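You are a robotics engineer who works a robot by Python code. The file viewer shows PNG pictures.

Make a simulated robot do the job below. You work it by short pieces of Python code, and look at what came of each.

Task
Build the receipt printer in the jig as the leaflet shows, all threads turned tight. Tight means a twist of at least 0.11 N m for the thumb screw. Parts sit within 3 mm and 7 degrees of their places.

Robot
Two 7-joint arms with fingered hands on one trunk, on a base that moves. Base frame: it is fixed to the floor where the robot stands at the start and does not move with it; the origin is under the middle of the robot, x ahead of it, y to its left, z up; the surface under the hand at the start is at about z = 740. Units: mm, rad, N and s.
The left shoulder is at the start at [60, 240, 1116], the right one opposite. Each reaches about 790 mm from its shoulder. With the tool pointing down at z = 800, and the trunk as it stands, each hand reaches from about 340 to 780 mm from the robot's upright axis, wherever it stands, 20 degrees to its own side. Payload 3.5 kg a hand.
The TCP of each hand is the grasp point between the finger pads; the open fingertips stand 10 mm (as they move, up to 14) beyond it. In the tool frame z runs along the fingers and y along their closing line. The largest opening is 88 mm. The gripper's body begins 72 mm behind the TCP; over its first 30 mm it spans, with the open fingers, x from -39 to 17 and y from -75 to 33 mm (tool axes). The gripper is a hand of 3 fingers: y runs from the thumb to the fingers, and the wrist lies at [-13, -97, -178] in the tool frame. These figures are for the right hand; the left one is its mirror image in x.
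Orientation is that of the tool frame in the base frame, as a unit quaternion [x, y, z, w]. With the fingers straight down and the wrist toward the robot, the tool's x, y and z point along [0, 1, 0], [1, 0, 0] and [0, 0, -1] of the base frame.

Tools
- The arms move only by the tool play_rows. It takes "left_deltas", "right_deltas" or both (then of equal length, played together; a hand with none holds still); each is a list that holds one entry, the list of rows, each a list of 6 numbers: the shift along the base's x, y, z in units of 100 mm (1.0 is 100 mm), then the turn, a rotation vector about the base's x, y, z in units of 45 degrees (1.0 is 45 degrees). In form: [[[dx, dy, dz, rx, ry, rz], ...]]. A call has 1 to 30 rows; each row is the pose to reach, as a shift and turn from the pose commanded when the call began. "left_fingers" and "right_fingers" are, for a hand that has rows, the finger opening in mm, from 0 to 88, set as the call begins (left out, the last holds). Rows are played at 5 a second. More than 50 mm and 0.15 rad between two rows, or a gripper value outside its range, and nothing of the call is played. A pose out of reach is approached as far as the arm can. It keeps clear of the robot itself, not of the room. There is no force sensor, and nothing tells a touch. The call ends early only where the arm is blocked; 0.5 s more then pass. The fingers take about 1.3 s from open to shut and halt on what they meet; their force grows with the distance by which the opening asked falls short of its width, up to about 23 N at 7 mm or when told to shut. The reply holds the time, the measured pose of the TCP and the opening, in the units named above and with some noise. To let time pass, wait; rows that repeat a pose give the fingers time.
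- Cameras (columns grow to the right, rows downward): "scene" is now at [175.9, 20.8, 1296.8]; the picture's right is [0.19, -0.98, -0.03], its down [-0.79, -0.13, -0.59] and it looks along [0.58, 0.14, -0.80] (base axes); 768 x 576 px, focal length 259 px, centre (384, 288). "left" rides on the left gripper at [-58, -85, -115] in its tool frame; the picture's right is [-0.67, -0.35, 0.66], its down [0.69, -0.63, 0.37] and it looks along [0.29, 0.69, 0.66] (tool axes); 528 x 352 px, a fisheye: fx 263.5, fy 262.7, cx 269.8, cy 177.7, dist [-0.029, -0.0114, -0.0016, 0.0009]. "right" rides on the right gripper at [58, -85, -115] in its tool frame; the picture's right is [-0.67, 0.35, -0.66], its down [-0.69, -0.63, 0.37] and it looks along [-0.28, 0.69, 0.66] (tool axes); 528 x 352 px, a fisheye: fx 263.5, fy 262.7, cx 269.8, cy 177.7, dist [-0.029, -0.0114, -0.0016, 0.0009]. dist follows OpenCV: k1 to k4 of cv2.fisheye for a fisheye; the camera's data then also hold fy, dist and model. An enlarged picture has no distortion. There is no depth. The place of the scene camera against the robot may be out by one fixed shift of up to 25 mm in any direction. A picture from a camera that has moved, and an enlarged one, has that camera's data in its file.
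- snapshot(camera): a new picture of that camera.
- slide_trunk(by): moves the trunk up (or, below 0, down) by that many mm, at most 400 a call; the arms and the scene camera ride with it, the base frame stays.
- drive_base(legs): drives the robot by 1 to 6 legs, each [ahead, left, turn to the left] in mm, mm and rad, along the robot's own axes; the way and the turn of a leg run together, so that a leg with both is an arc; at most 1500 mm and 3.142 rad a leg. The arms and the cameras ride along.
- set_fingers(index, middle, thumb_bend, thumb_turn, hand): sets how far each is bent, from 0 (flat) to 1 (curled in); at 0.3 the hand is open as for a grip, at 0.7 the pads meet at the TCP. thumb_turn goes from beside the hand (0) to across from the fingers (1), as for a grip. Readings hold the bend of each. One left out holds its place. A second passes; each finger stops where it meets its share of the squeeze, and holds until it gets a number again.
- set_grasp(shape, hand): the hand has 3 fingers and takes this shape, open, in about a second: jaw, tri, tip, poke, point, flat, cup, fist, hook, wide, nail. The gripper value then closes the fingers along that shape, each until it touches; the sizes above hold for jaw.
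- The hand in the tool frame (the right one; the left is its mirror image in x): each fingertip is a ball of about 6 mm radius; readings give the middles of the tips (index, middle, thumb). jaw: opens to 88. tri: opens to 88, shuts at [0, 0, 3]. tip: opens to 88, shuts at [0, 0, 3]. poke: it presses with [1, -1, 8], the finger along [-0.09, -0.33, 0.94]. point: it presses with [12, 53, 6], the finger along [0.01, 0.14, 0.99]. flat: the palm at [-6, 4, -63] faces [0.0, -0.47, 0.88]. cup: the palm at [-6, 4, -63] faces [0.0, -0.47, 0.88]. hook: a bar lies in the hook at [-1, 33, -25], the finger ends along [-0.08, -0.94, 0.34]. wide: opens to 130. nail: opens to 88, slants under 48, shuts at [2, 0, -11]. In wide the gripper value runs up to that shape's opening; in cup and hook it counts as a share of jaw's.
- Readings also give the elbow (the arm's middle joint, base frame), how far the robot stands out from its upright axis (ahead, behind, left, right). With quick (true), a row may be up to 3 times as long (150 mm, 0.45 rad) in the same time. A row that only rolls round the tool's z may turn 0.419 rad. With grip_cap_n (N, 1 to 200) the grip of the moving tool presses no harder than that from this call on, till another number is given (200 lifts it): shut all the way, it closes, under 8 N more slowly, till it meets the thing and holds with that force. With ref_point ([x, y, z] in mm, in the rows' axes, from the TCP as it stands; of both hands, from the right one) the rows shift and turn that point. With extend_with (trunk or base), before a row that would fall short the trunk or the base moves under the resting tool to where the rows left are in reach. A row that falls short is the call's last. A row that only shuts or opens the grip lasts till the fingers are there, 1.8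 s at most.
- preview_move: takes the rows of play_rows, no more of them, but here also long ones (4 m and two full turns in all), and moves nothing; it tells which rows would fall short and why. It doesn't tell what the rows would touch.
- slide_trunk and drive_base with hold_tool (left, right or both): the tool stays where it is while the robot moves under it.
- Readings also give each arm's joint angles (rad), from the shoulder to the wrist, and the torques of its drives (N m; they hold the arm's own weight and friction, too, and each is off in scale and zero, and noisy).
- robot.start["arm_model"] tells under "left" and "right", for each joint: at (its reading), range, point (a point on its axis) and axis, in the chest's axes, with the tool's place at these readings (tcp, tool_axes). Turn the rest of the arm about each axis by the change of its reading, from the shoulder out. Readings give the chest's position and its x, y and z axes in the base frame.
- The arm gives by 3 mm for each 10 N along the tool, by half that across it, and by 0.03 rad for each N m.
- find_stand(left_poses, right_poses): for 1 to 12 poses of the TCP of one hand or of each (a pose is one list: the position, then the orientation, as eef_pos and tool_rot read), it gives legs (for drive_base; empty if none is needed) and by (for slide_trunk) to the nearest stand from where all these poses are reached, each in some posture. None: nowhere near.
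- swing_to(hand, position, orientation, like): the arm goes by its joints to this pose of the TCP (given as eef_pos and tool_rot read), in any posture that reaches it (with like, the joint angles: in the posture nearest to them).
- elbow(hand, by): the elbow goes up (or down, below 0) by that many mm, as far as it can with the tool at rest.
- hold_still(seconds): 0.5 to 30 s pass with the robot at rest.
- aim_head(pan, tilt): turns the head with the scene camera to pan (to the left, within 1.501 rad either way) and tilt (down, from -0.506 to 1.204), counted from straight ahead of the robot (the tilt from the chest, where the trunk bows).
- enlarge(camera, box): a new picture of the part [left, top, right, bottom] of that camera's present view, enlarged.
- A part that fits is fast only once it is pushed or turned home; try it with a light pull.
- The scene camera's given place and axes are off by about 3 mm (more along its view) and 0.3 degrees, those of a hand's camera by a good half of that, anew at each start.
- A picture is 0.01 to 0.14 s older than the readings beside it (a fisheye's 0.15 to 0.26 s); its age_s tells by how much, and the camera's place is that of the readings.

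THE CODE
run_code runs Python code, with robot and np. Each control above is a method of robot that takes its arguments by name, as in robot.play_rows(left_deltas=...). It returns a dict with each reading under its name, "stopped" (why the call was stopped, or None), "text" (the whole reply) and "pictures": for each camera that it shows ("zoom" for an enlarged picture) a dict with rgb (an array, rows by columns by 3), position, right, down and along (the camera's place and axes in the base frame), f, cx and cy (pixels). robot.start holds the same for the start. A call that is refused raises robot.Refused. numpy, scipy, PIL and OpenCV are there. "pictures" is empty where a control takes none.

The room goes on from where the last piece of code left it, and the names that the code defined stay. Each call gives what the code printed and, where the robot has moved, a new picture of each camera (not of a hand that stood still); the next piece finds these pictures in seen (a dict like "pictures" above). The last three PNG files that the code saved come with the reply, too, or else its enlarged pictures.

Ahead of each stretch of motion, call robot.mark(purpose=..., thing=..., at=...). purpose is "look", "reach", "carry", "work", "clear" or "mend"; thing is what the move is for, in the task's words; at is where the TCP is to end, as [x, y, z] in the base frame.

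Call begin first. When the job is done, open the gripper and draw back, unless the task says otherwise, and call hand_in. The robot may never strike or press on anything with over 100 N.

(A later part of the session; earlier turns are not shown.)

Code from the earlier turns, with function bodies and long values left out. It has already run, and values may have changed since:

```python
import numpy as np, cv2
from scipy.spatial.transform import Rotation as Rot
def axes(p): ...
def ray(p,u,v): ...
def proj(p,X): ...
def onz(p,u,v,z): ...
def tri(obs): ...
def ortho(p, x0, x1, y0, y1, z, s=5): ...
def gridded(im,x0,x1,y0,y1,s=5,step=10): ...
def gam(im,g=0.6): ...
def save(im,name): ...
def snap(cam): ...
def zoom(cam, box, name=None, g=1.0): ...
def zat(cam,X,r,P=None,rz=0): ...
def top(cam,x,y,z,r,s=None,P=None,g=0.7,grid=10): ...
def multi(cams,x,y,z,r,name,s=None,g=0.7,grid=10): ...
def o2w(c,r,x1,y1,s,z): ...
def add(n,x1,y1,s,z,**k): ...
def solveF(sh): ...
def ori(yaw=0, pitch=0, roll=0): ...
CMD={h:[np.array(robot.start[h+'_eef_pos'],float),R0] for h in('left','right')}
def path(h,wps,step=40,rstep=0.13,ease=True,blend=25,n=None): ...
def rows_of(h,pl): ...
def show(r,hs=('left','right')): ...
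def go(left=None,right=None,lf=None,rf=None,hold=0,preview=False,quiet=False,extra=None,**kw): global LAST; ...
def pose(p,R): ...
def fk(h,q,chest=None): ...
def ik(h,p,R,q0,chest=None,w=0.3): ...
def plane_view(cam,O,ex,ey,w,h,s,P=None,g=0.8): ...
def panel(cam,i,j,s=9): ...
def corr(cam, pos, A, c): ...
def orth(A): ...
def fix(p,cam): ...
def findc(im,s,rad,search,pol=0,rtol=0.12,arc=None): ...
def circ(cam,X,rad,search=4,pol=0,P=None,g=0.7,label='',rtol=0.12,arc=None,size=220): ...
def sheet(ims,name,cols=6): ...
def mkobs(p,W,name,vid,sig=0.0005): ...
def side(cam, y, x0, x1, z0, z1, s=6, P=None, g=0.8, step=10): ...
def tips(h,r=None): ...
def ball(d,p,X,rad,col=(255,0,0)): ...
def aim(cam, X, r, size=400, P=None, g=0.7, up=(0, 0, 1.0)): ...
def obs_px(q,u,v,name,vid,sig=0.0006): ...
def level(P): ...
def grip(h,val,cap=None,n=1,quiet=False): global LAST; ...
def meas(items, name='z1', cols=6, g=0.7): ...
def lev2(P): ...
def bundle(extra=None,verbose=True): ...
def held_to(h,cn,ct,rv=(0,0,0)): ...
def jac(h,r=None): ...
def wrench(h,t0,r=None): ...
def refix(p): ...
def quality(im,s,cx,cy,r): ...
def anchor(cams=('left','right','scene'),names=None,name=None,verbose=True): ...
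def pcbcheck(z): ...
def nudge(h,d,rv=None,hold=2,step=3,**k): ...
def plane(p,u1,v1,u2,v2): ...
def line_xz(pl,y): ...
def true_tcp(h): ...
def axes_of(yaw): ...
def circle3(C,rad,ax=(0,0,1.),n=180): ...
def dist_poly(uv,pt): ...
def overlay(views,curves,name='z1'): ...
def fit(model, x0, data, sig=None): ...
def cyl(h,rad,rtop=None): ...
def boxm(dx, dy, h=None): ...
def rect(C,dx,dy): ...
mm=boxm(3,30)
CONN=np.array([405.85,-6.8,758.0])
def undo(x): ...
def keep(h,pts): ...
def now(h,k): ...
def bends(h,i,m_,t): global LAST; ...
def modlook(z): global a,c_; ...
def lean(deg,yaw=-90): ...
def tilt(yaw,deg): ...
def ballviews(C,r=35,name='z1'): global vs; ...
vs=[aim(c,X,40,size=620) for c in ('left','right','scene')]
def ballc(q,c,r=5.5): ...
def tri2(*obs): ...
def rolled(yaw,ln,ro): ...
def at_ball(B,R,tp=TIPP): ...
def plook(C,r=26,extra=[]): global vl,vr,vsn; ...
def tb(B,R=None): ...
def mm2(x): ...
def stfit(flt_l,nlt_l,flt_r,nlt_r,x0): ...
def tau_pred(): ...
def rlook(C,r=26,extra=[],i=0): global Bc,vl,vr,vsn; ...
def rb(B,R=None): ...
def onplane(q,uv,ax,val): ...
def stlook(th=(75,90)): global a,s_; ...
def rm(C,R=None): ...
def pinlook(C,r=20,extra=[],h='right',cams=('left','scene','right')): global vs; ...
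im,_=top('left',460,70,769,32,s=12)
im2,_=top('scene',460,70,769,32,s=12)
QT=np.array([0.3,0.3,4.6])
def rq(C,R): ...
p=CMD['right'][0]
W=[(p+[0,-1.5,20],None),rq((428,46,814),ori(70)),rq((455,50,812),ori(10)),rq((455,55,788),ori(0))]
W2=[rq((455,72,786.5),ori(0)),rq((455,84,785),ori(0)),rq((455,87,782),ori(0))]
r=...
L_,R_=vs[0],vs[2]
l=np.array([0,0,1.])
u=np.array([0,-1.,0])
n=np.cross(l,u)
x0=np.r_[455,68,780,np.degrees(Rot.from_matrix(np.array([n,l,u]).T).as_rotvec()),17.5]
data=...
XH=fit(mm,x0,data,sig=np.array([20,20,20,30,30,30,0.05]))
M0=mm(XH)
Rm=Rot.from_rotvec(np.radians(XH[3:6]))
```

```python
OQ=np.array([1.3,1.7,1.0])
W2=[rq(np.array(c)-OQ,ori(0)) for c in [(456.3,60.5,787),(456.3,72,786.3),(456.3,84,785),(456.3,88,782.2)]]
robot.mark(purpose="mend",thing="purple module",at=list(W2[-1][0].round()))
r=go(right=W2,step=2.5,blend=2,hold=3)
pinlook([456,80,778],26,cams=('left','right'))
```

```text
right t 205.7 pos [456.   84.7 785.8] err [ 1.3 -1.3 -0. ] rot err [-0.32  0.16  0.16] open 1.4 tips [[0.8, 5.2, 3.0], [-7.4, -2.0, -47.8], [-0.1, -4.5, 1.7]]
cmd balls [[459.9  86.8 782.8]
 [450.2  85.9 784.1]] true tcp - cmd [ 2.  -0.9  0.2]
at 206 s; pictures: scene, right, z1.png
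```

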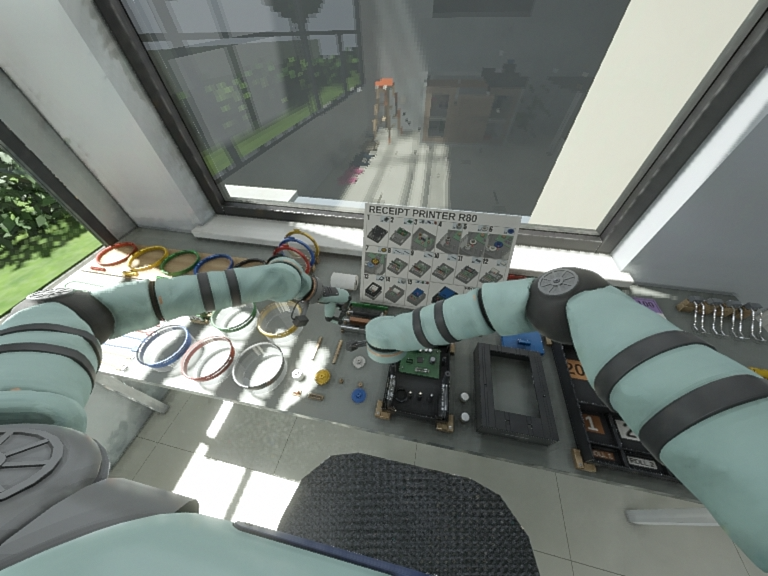

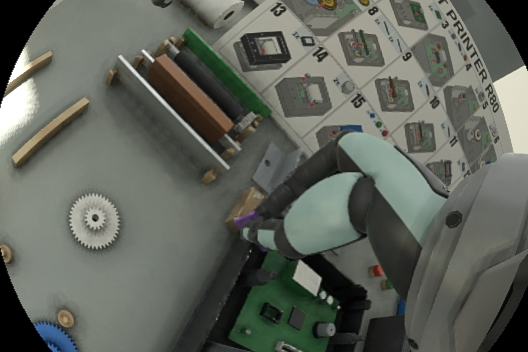

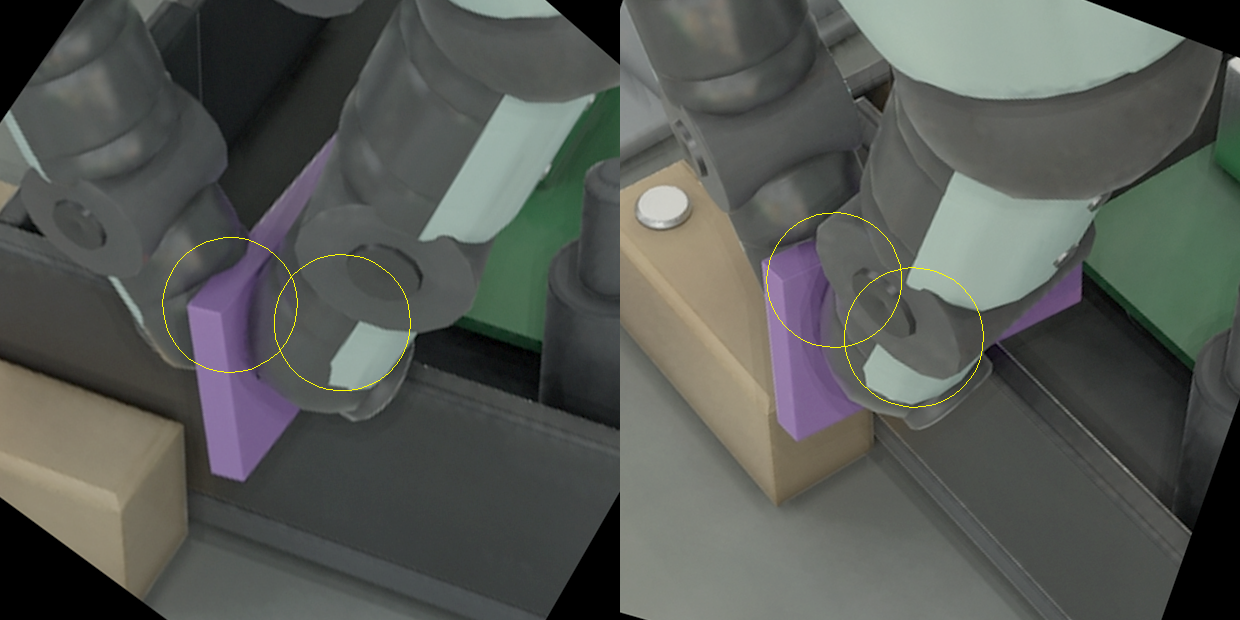

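```python
L_,R_=vs
data=[(L_,'flt',[(188,303)]),(L_,'nlt',[(218,311)]),(L_,'flb',[(212,478)]),(L_,'nlb',[(243,486)]),(L_,'ft',[(335,135)]),(R_,'flt',[(142,261)]),(R_,'nlt',[(160,275)]),(R_,'nlb',[(178,444)]),(R_,'nrb',[(462,303)])]
XH=fit(mm,[457,78,769,0,0,0,17.5],data,sig=np.array([20,20,20,30,30,30,0.05]))
print('thumb ball',tri2((L_,(325,345)),(R_,(270,345))))
a=aim('left',CONN,22,size=700); b=aim('right',CONN,22,size=700); s_=aim('scene',CONN,22,size=700)
overlay([a,b,s_],[(rect(CONN,3.6,30.6),'red'),(rect(CONN,7.7,34.6),'yellow')])
overlay(vs,[(mm(XH)['wire'],'red')],'z2')
```

```text
fit [455.98  79.39 770.33   3.73   8.22  -2.05  17.51] res px [-2. -1.  0. -1. -0. -7.  0. -7.  2. -1.  4.  1.  9. -0.  2.  0.  3. -0.  0.  0.  0.  1. -0.  0.]
thumb ball (array([451.08186072,  87.58155325, 783.07499496]), np.float64(0.2997516396285751))
at 206 s; pictures: z2.png
```

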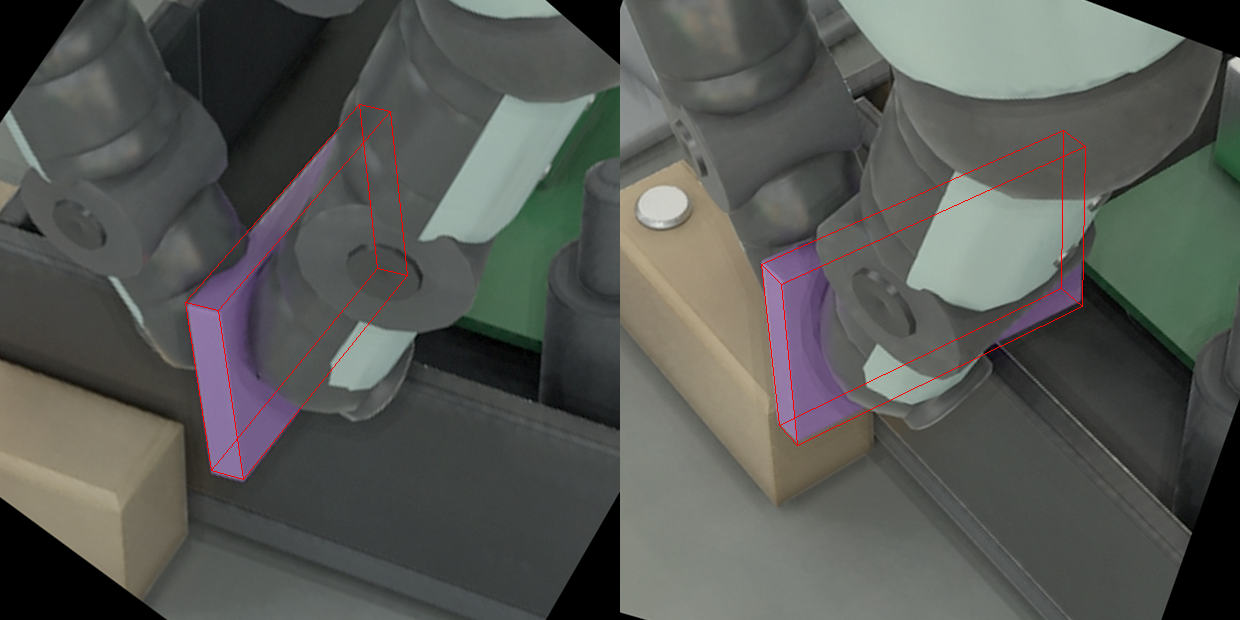

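```python
p=CMD['right'][0]
T1=held_to('right',XH[:3],CONN+[0,0,4.5],(-2.7,-7,2))
W=[(p+[0,-4,24],None),(np.array([425,25,p[2]+24]),T1[1]),(T1[0]+[0,0,10],T1[1]),T1]
robot.mark(purpose="carry",thing="purple module",at=list(T1[0].round()))
r=go(right=W,step=22,blend=8,hold=3)
def modv(z,r=21,cams=('left','right')):
    global vs
    anchor(cams+('scene',),verbose=False)
    vs=[aim(c,CONN+[0,0,7],r,size=800) for c in cams]
    overlay(vs,[(mm(np.array([CONN[0],CONN[1],z,0,0,0,17.5]))['wire'],'red'),(rect(CONN-[0,0,4.9],7.7,34.6),'yellow')])
modv(762.5)
```

```text
right t 207.9 pos [402.2   0.6 779.5] err [-0.3  0.1  1.9] rot err [0.1  0.03 0.03] open 1.4 tips [[0.8, 5.2, 3.0], [-7.4, -2.0, -47.8], [-0.1, -4.5, 1.7]]
at 208 s; pictures: scene, right, z1.png
```

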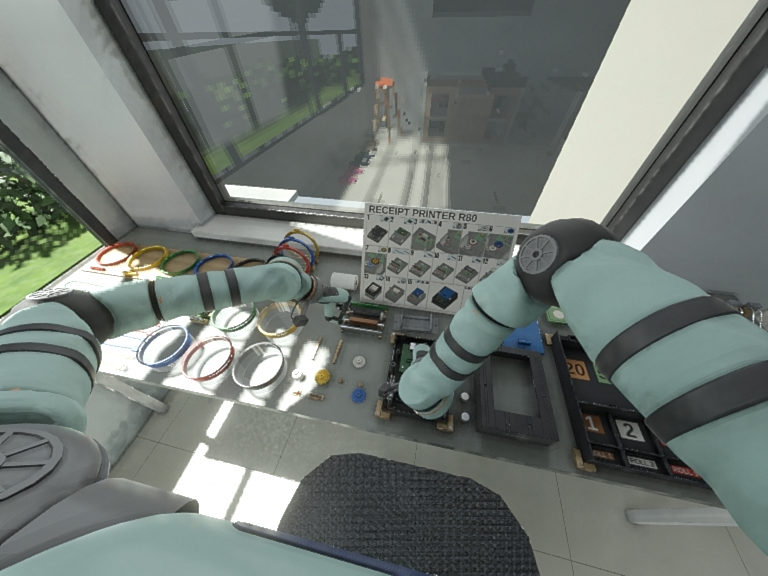

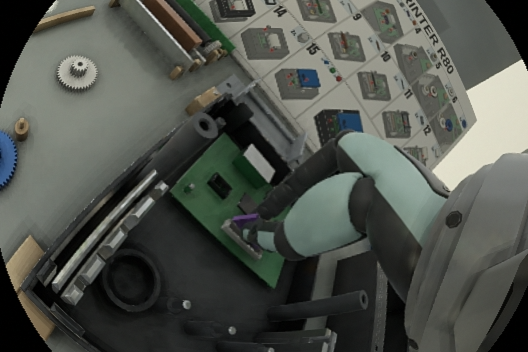

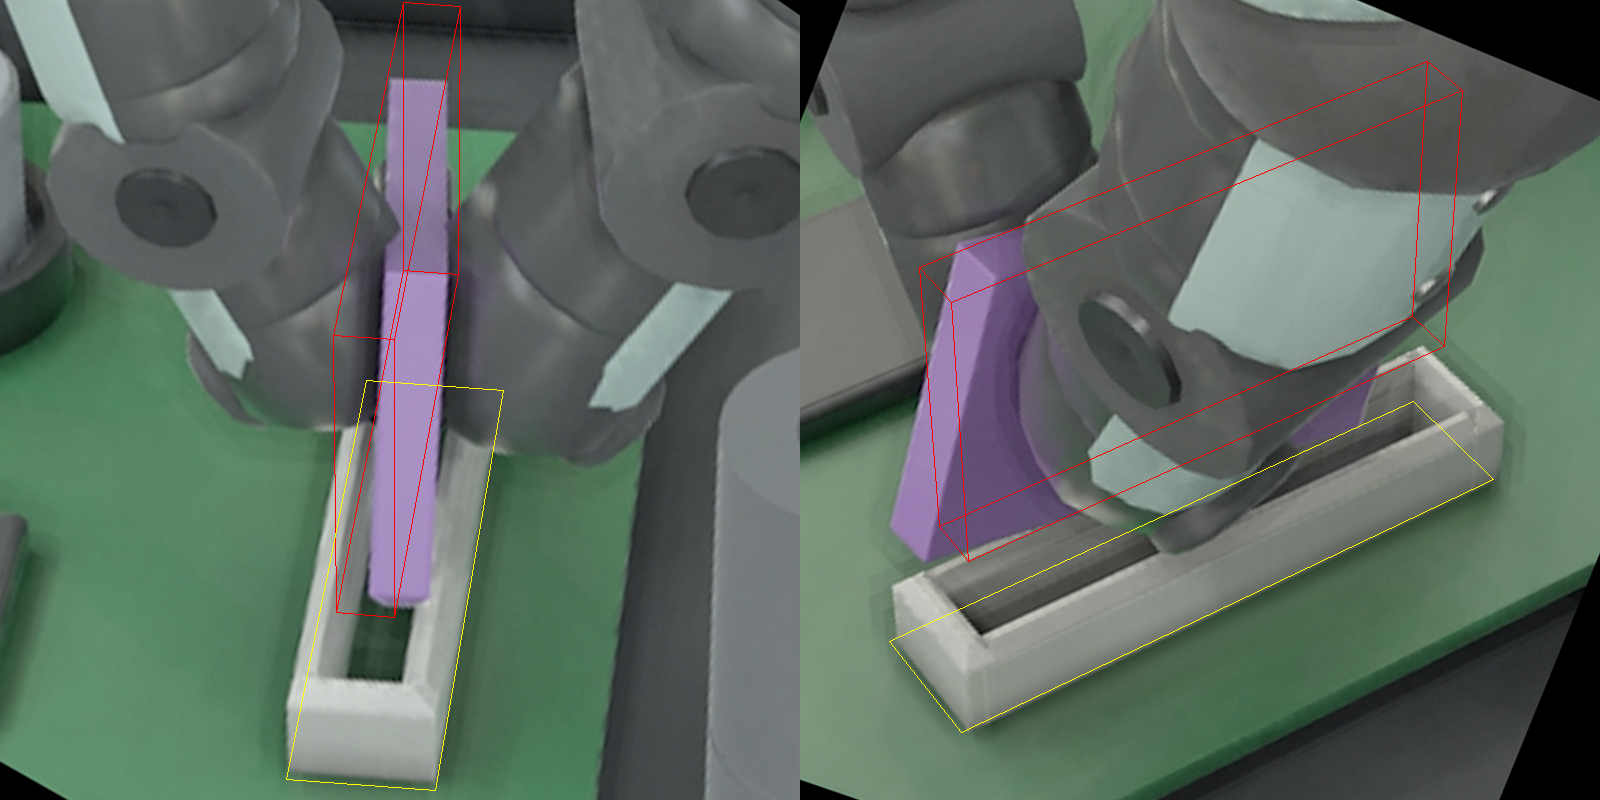

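```python
L_,R_=vs
def mm3(x):
    o=mm2(x); o['nr']=np.array([o['nrb'],o['nrt']]); o['fr']=np.array([o['frb'],o['frt']]); return o
data=[(L_,'flt',[(386,272)]),(L_,'nlt',[(447,273)]),(L_,'flb',[(368,603)]),(L_,'nlb',[(428,606)]),(L_,'frt',[(390,78)]),(L_,'nrt',[(446,80)]),(R_,'flt',[(162,242)]),(R_,'nlt',[(196,276)]),(R_,'flb',[(88,532)]),(R_,'nlb',[(121,566)]),(R_,'nr',[(577,368),(565,415)])]
XH=fit(mm3,[405,-5,761,20,0,0,17.5],data,sig=np.array([20,20,20,30,30,30,0.05]))
M0=mm(XH); print({k:np.round(v,1) for k,v in M0.items() if len(k)==3})
print('thumb ball',tri2((L_,(555,350)),(R_,(325,415))))
def slotm(x):
    o={}; R=Rot.from_euler('z',x[2],degrees=True)
    for n_,sx in (('n',-1),('f',1)):
        for m_,sy in (('l',1),('r',-1)): o[n_+m_]=np.array([x[0],x[1],753.1])+R.apply([sx*3.85,sy*17.3,0])
    return o
XS=fit(slotm,[405.85,-6.8,0],[(L_,'fl',[(287,774)]),(L_,'nl',[(435,786)]),(R_,'fl',[(95,650)]),(R_,'nl',[(163,730)]),(R_,'nr',[(697,478)])])
overlay(vs,[(mm(XH)['wire'],'red')])
```

```text
fit [405.34  -2.52 762.32  15.35  -2.13   5.94  17.53] res px [ 1.  3.  1.  5.  0.  1.  1.  1.  0.  0.  0.  1. -4. -4.  0. -3.  2. -5.  4. -3. -1.  3.  0.  0.  0. -0. -0.  0.  1.]
{'nlb': array([402.2,  11.7, 766.2]), 'nlt': array([401.8,   7.1, 783.1]), 'nrb': array([405.5, -17.1, 758.3]), 'nrt': array([405.1, -21.7, 775.2]), 'flb': array([405.2,  12. , 766.3]), 'flt': array([404.8,   7.3, 783.2]), 'frb': array([408.4, -16.8, 758.5]), 'frt': array([408. , -21.4, 775.4])}
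thumb ball (array([396.81996865,   3.27061361, 776.2416907 ]), np.float64(0.117515720824795))
fit [405.85  -7.06  -0.03] res px [ -0.   2.   0.   2.  -1. -11.   3.   0.   1.  -0.]
at 208 s; pictures: z1.png
```

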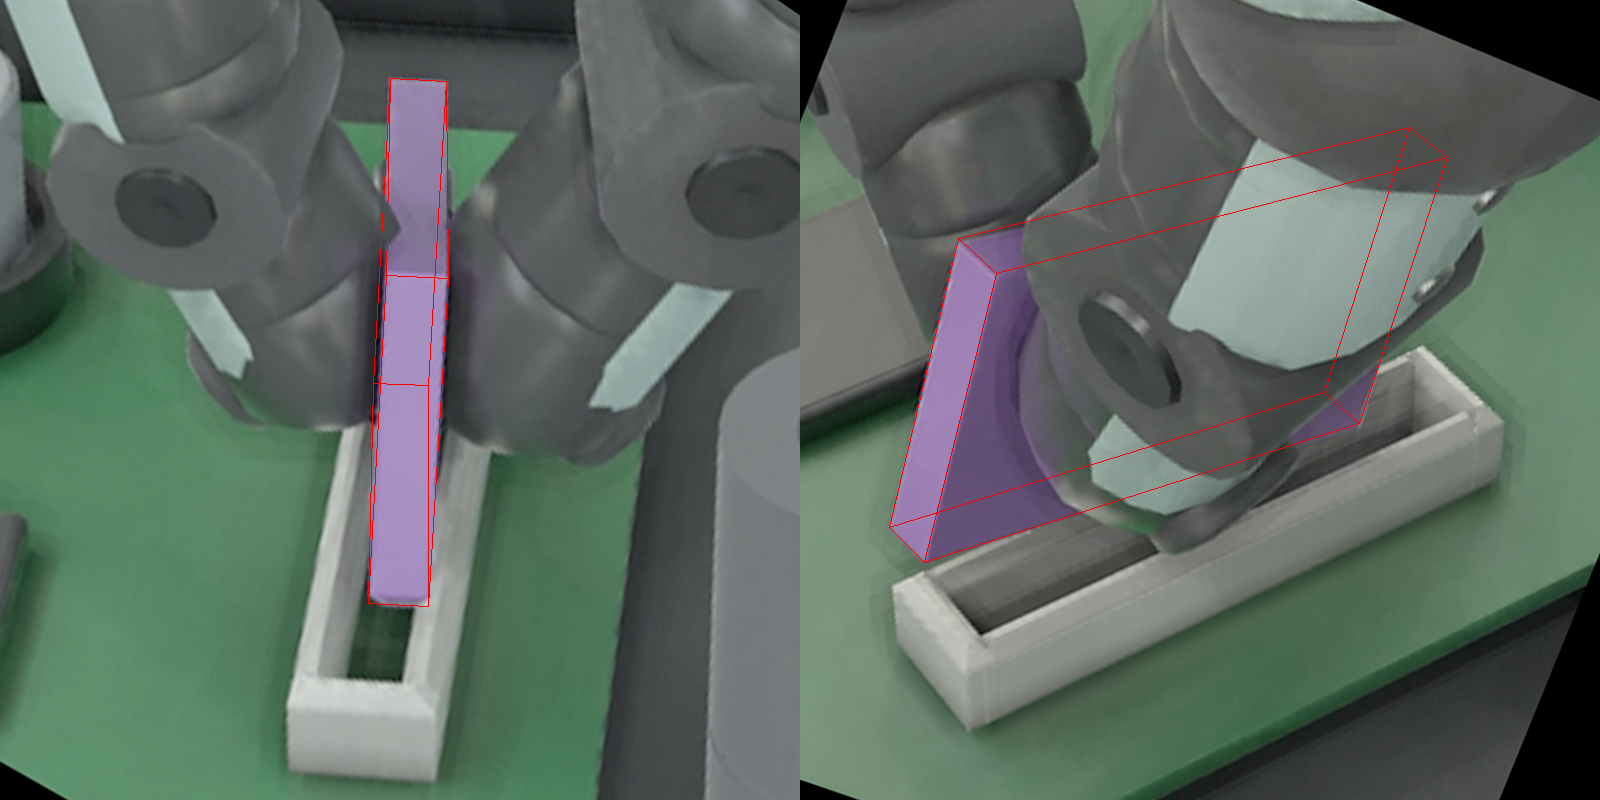

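```python
Q=np.array([403.1,3.9,776.4])
Ta=held_to('right',Q,[405.7,1.5,776.2],(0,2,-5.6)); Tb=held_to('right',Q,[405.85,0.3,771.8],(0,2,-5.6))
robot.mark(purpose="carry",thing="purple module",at=list(Tb[0].round()))
r=go(right=[Ta,Tb],step=2,rstep=0.04,blend=0.5,ease=False,hold=3)
t0r=r['right_joint torques']
modv(753.1)
```

```text
right t 209.6 pos [406.6  -2.5 773.5] err [1.6 0.5 0.5] rot err [-0.16  0.09  0.13] open 1.4 tips [[0.8, 5.2, 3.0], [-7.4, -2.0, -47.8], [-0.1, -4.5, 1.7]]
at 210 s; pictures: scene, right, z1.png
```

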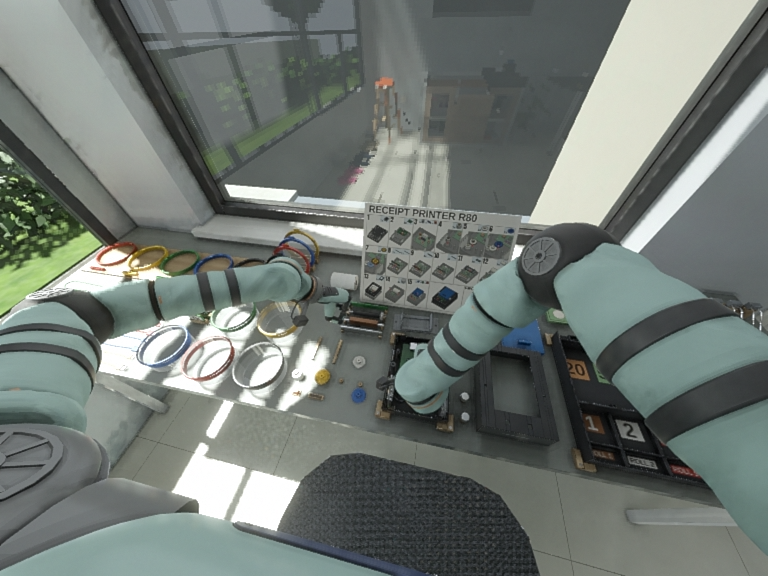

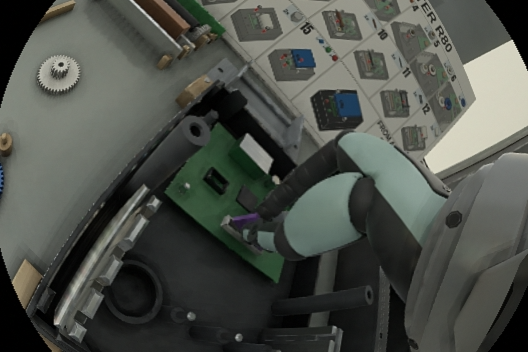

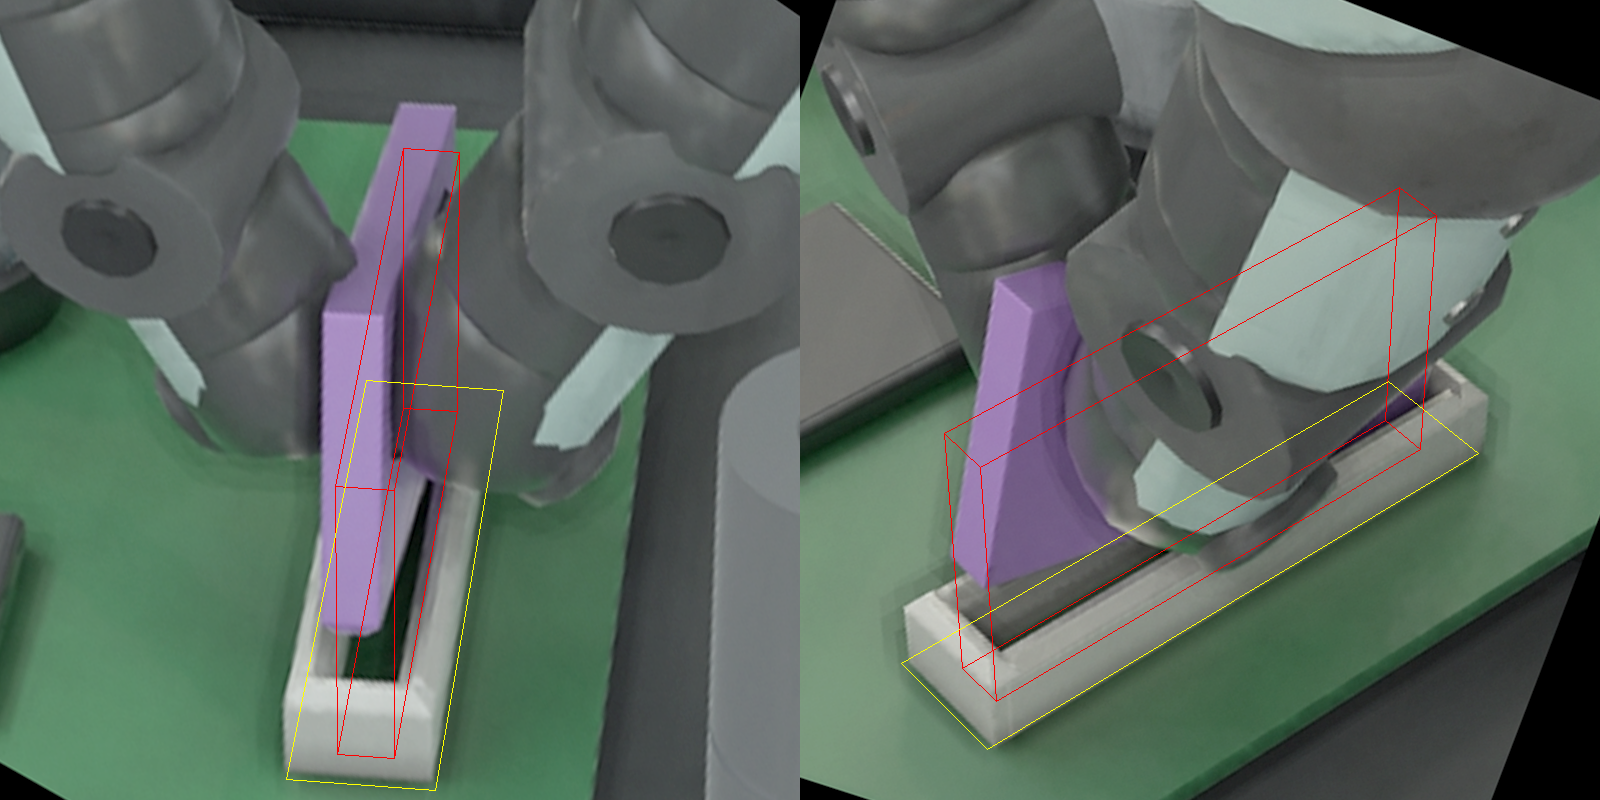

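```python
L_,R_=vs
data=[(L_,'flt',[(324,313)]),(L_,'nlt',[(383,314)]),(L_,'flb',[(322,634)]),(L_,'nlb',[(380,637)]),(L_,'frt',[(400,103)]),(L_,'nrt',[(455,106)]),(R_,'flt',[(197,280)]),(R_,'nlt',[(231,311)]),(R_,'flb',[(151,561)]),(R_,'nlb',[(182,592)])]
XH=fit(mm3,[406,-7,757,15,0,0,17.5],data,sig=np.array([20,20,20,30,30,30,0.05]))
M0=mm(XH); print({k:np.round(v,1) for k,v in M0.items() if len(k)==3})
print('thumb ball',tri2((L_,(490,390)),(R_,(372,440))))
XS=fit(slotm,[405.85,-6.8,0],[(L_,'fl',[(284,772)]),(L_,'nl',[(433,784)]),(R_,'fl',[(107,664)]),(R_,'nl',[(192,746)]),(R_,'nr',[(683,448)])])
```

```text
fit [406.42  -6.69 757.49  13.     0.85  -0.66  17.53] res px [ 1.  4.  2.  7.  0. -0.  1.  1.  0.  1. -0.  1. -2. -3.  0. -2. -0. -3.  3. -1.  0.  0.  0. -0.  0. -0.  1.]
{'nlb': array([405.1,   7.9, 760.9]), 'nlt': array([405.3,   4. , 778. ]), 'nrb': array([404.7, -21.3, 754.1]), 'nrt': array([405. , -25.2, 771.2]), 'flb': array([408.1,   7.9, 760.8]), 'flt': array([408.3,   4. , 777.9]), 'frb': array([407.7, -21.3, 754.1]), 'frt': array([408. , -25.3, 771.2])}
thumb ball (array([400.36970217,  -0.6280784 , 770.40100811]), np.float64(0.2486736701014868))
fit [406.    -7.25   0.03] res px [ 1.  2.  0.  1.  0. -6.  1. -2. -1.  1.]
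at 210 s; pictures: none, as the robot has not moved
```

```python
p=CMD['right'][0]
robot.mark(purpose="work",thing="purple module",at=list((p+[-0.7,2.2,-6.8]).round()))
r=go(right=[(p+[-0.7,0.1,-2.3],None),(p+[-0.7,2.2,-6.8],None)],step=1.2,blend=0.5,ease=False,hold=3)
print(wrench('right',t0r))
CONN=np.array([406.0,-7.2,758.])
modv(753.1)
```

```text
right t 211.7 pos [405.7  -1.3 768.3] err [ 1.4 -0.5  2.1] rot err [-0.16  0.09  0.13] open 1.9 tips [[0.8, 5.2, 3.0], [-7.4, -2.0, -47.8], [-0.1, -4.5, 1.7]]
(array([-0.69,  0.63,  2.73,  0.11, -0.13,  0.08]), array([-0.3,  1.2,  2.7]))
at 212 s; pictures: scene, right, z1.png
```

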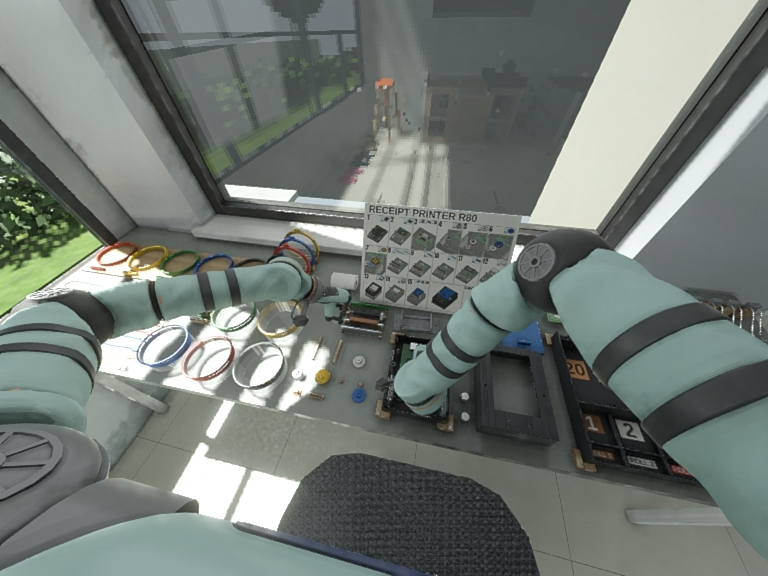

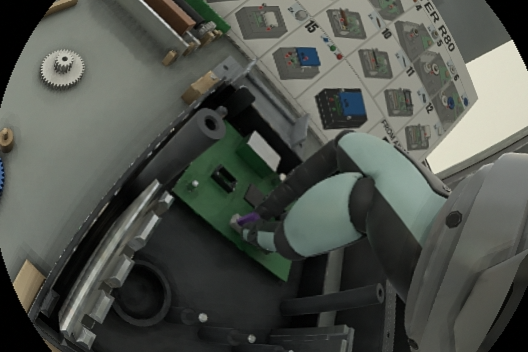

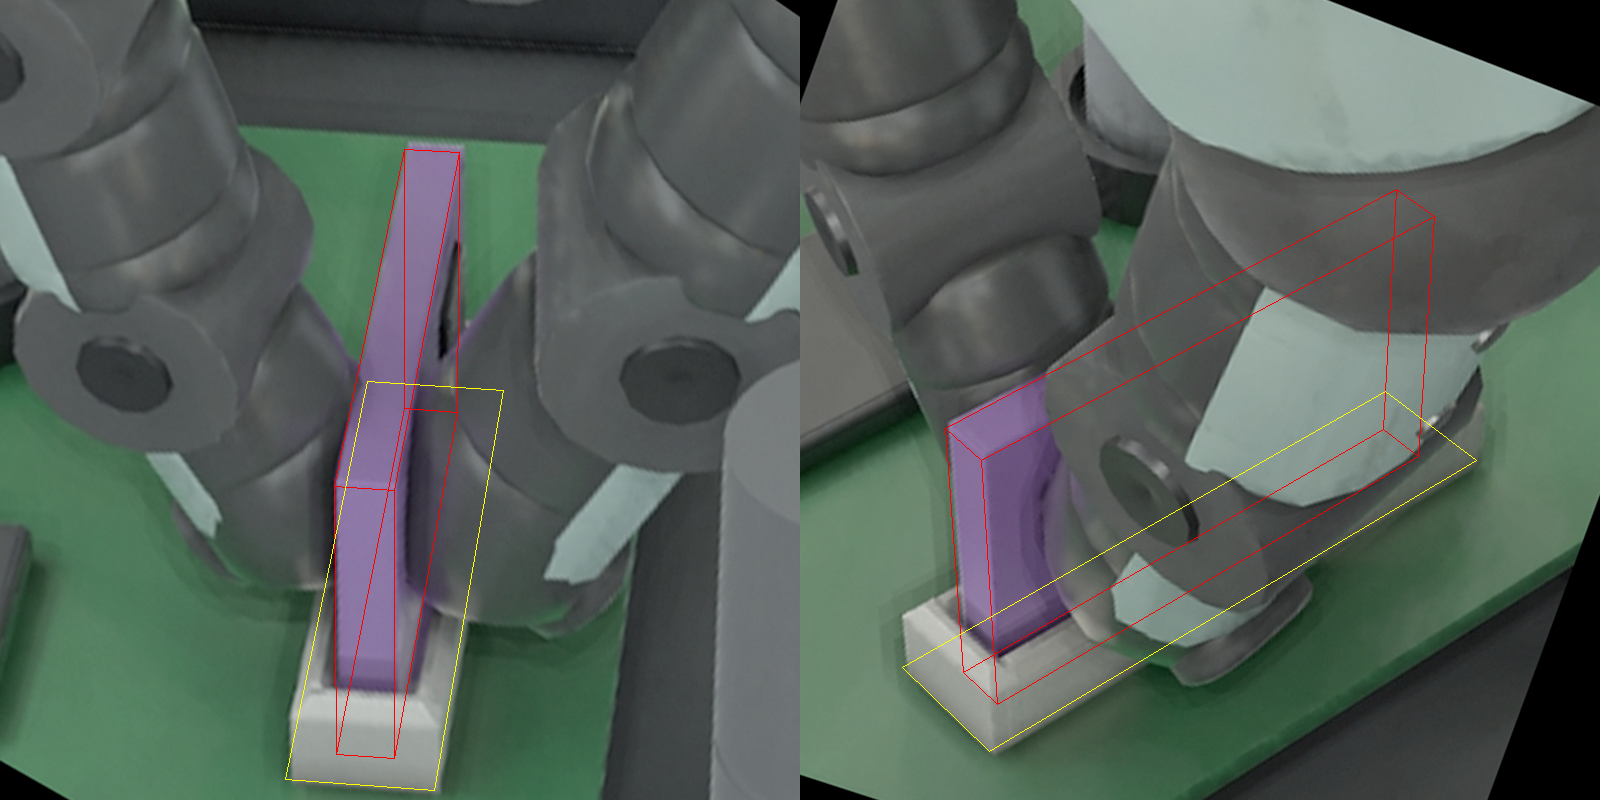

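```python
p=CMD['right'][0].copy()
r=go(right=[(p+[0,0,-2.6],None)],step=1.3,ease=False,hold=1); print(wrench('right',t0r))
r=go(right=[(p+[0,0,2.5],None)],step=1.7,ease=False,hold=3); print(wrench('right',t0r))
modv(753.1)
```

```text
right t 212.4 pos [405.3  -2.5 766.2] err [ 1.  -1.7  2.6] rot err [-0.17 -0.07  0.13] open 2.6 tips [[0.8, 5.2, 3.0], [-7.4, -2.0, -47.8], [-0.1, -4.5, 1.7]]
(array([-1.48, -0.1 ,  8.63,  0.08,  0.22,  0.04]), array([-1.8,  0.3,  7.8]))
right t 213.7 pos [405.8  -0.9 767.6] err [ 1.5 -0.1 -1.1] rot err [-0.16  0.09  0.13] open 2.2 tips [[0.8, 5.2, 3.0], [-7.4, -2.0, -47.8], [1.5, -5.0, 1.6]]
(array([ 0.07, -0.49,  0.93,  0.2 ,  0.24,  0.17]), array([-0.1,  0.7, -0.6]))
at 214 s; pictures: scene, z1.png
```

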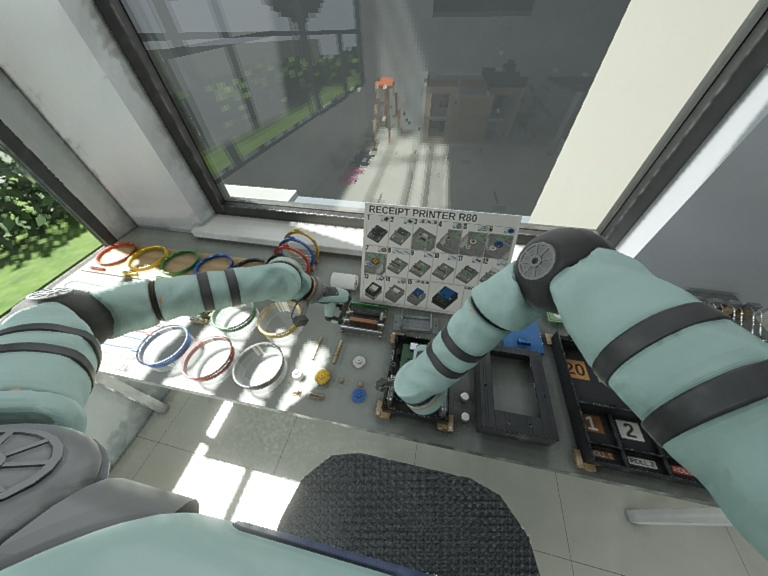

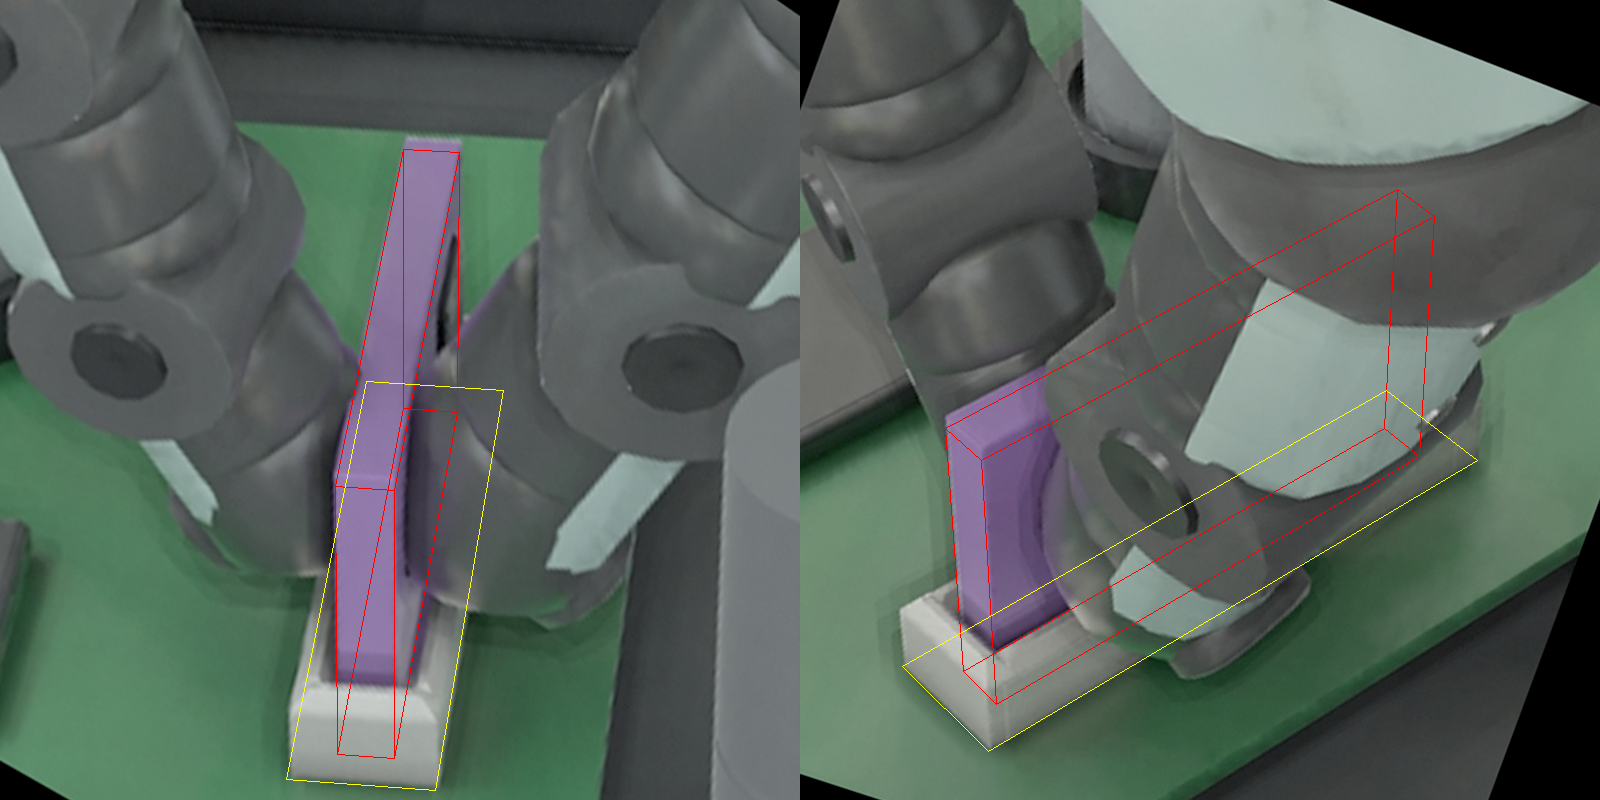

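```python
r=go(right=[(p+[0,0,4.5],None)],step=1.0,ease=False,hold=3); print(wrench('right',t0r))
modv(753.1)
```

```text
right t 214.8 pos [404.   -1.8 770.9] err [-0.3 -1.   0.2] rot err [-0.16  0.09  0.13] open 2.2 tips [[0.8, 5.2, 3.0], [-7.4, -2.0, -47.8], [1.5, -5.0, 1.6]]
(array([ 0.61,  2.  , -1.12, -0.34,  0.11, -0.25]), array([-0.1,  0.3, -0.2]))
at 215 s; pictures: scene, z1.png
```

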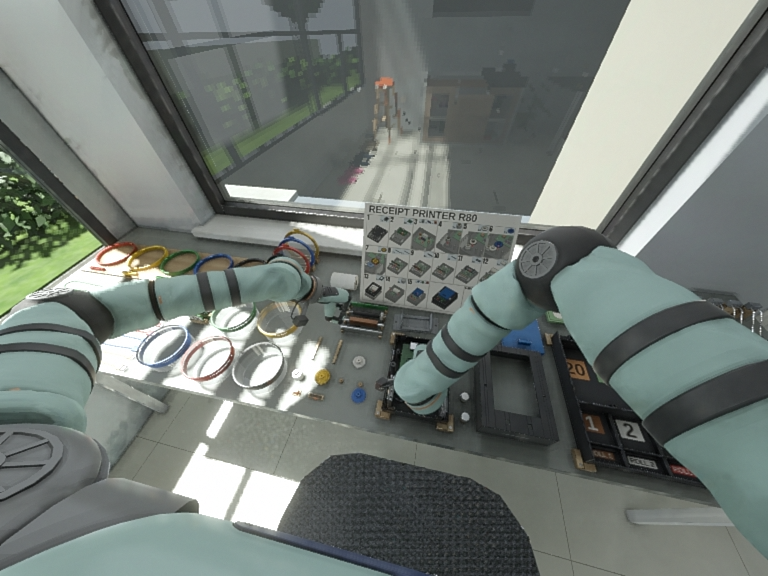

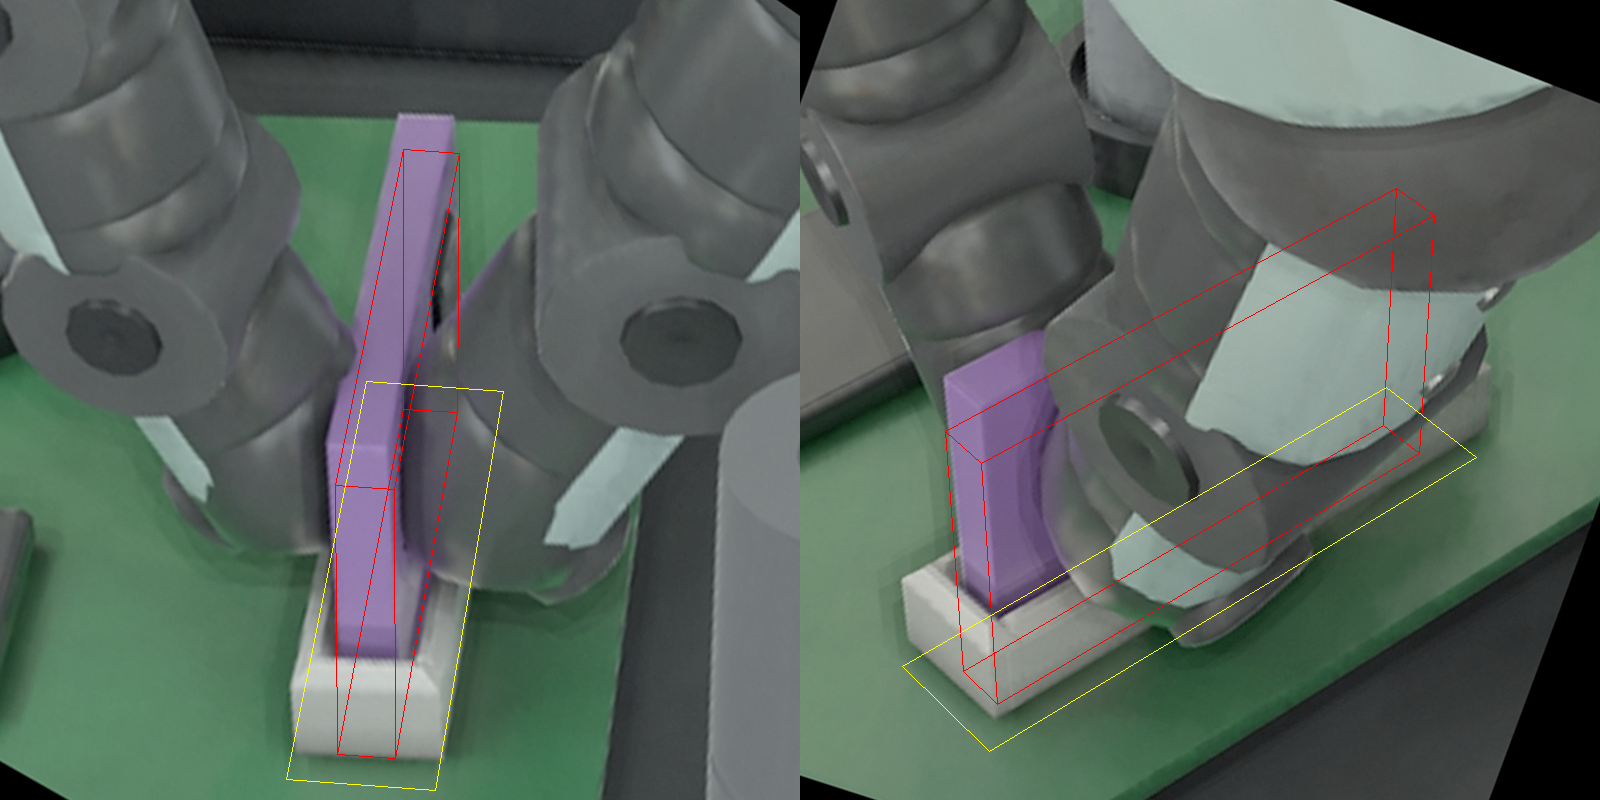

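```python
r=go(right=[(p+[0,0,-3.0],None)],step=1.5,ease=False,hold=2); print(wrench('right',t0r))
modv(753.1)
P=snap('left'); 
z=robot.enlarge(camera='scene',box=[360,200,442,262]); 
z1=z['pictures']['zoom']['rgb']; save(z1,'z2')
```

```text
right t 216.3 pos [406.5  -0.4 766. ] err [2.2 0.4 2.8] rot err [-0.17 -0.07  0.13] open 2.7 tips [[0.8, 5.2, 3.0], [-7.4, -2.0, -47.8], [0.4, -5.1, 1.4]]
(array([ 0.34,  0.61,  5.28, -0.25,  0.11, -0.1 ]), array([-0.1, -0.3,  5.5]))
at 216 s; pictures: scene, right, z1.png, z2.png
```

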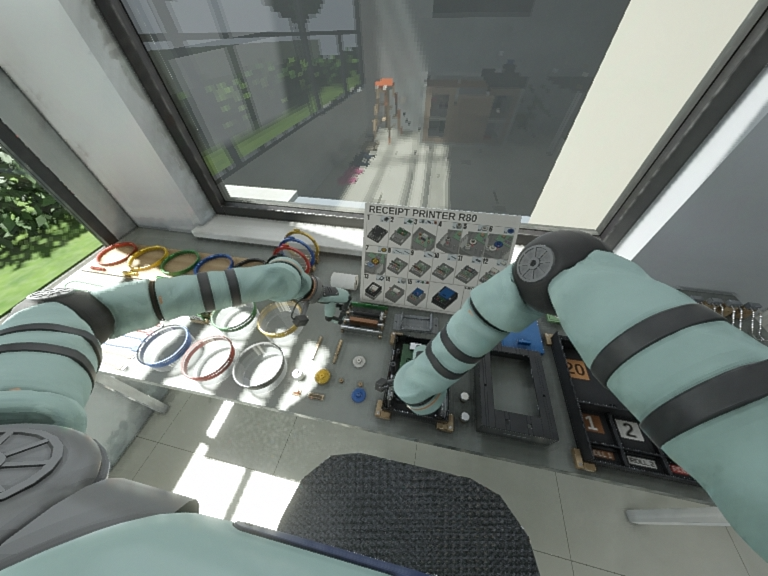

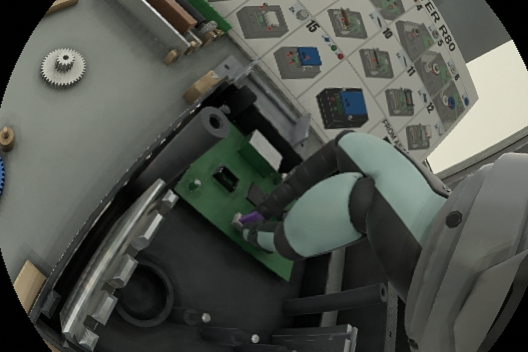

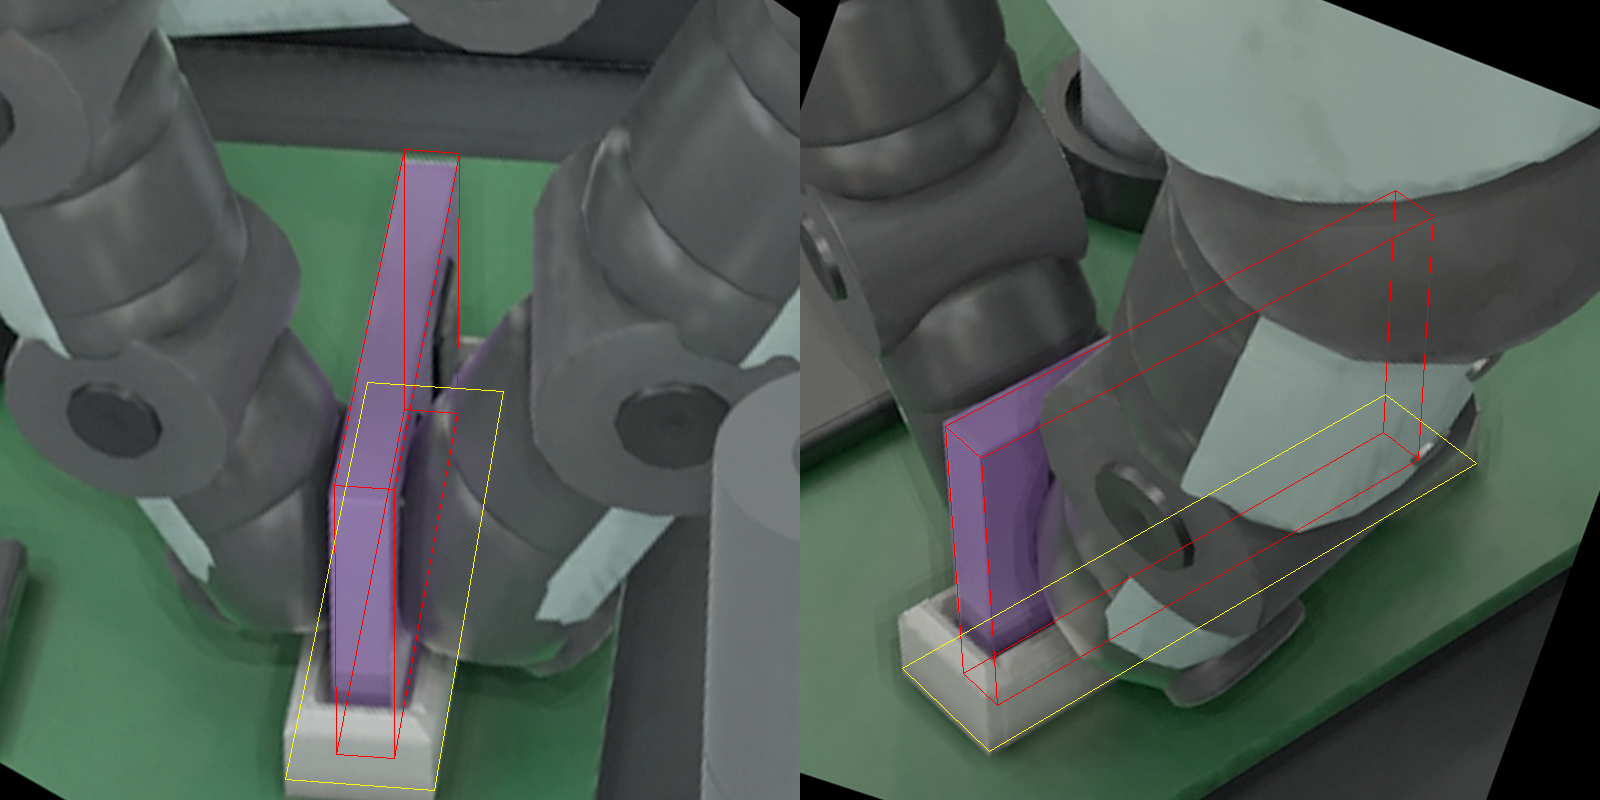

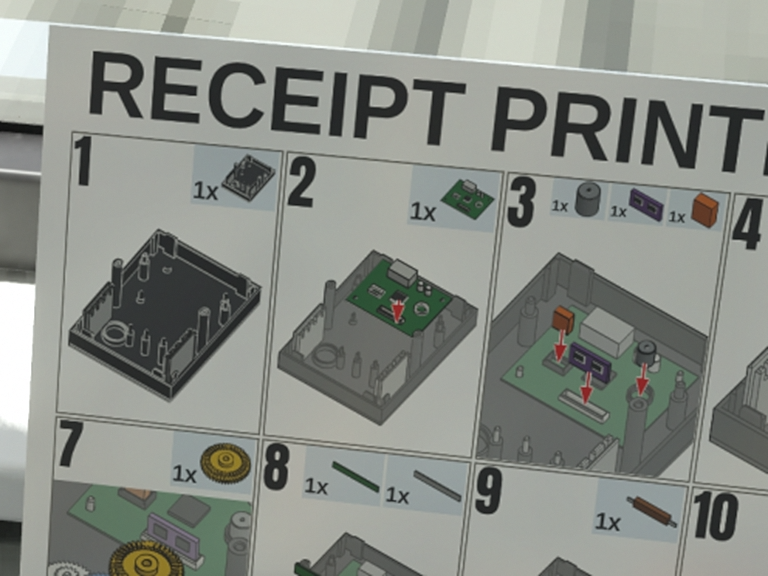

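```python
anchor(('scene','left'))
im,_=top('scene',298,290,757,20,s=19,grid=5); im2,_=top('scene',340,305,760,20,s=19,grid=5)
save(np.hstack([im,im2]),'z1')
im,_=top('scene',345,225,750,110,s=4.2,grid=20); save(im,'z2')
```

```text
scene anchors ['postL', 'nailFL', 'nailFR', 'crR', 'white', 'blue', 'screwA', 'screwB'] corr [ 0.03  0.13 -0.04] [ 0.1 -0.3 -0.1] res [0.05 0.03 0.12 0.1  0.04 0.06 0.02 0.05]
left anchors ['white'] corr [ 1.65 -1.16 -0.67] [ 0.5  1.  -0.4] res [0.05]
at 216 s; pictures: z1.png, z2.png
```

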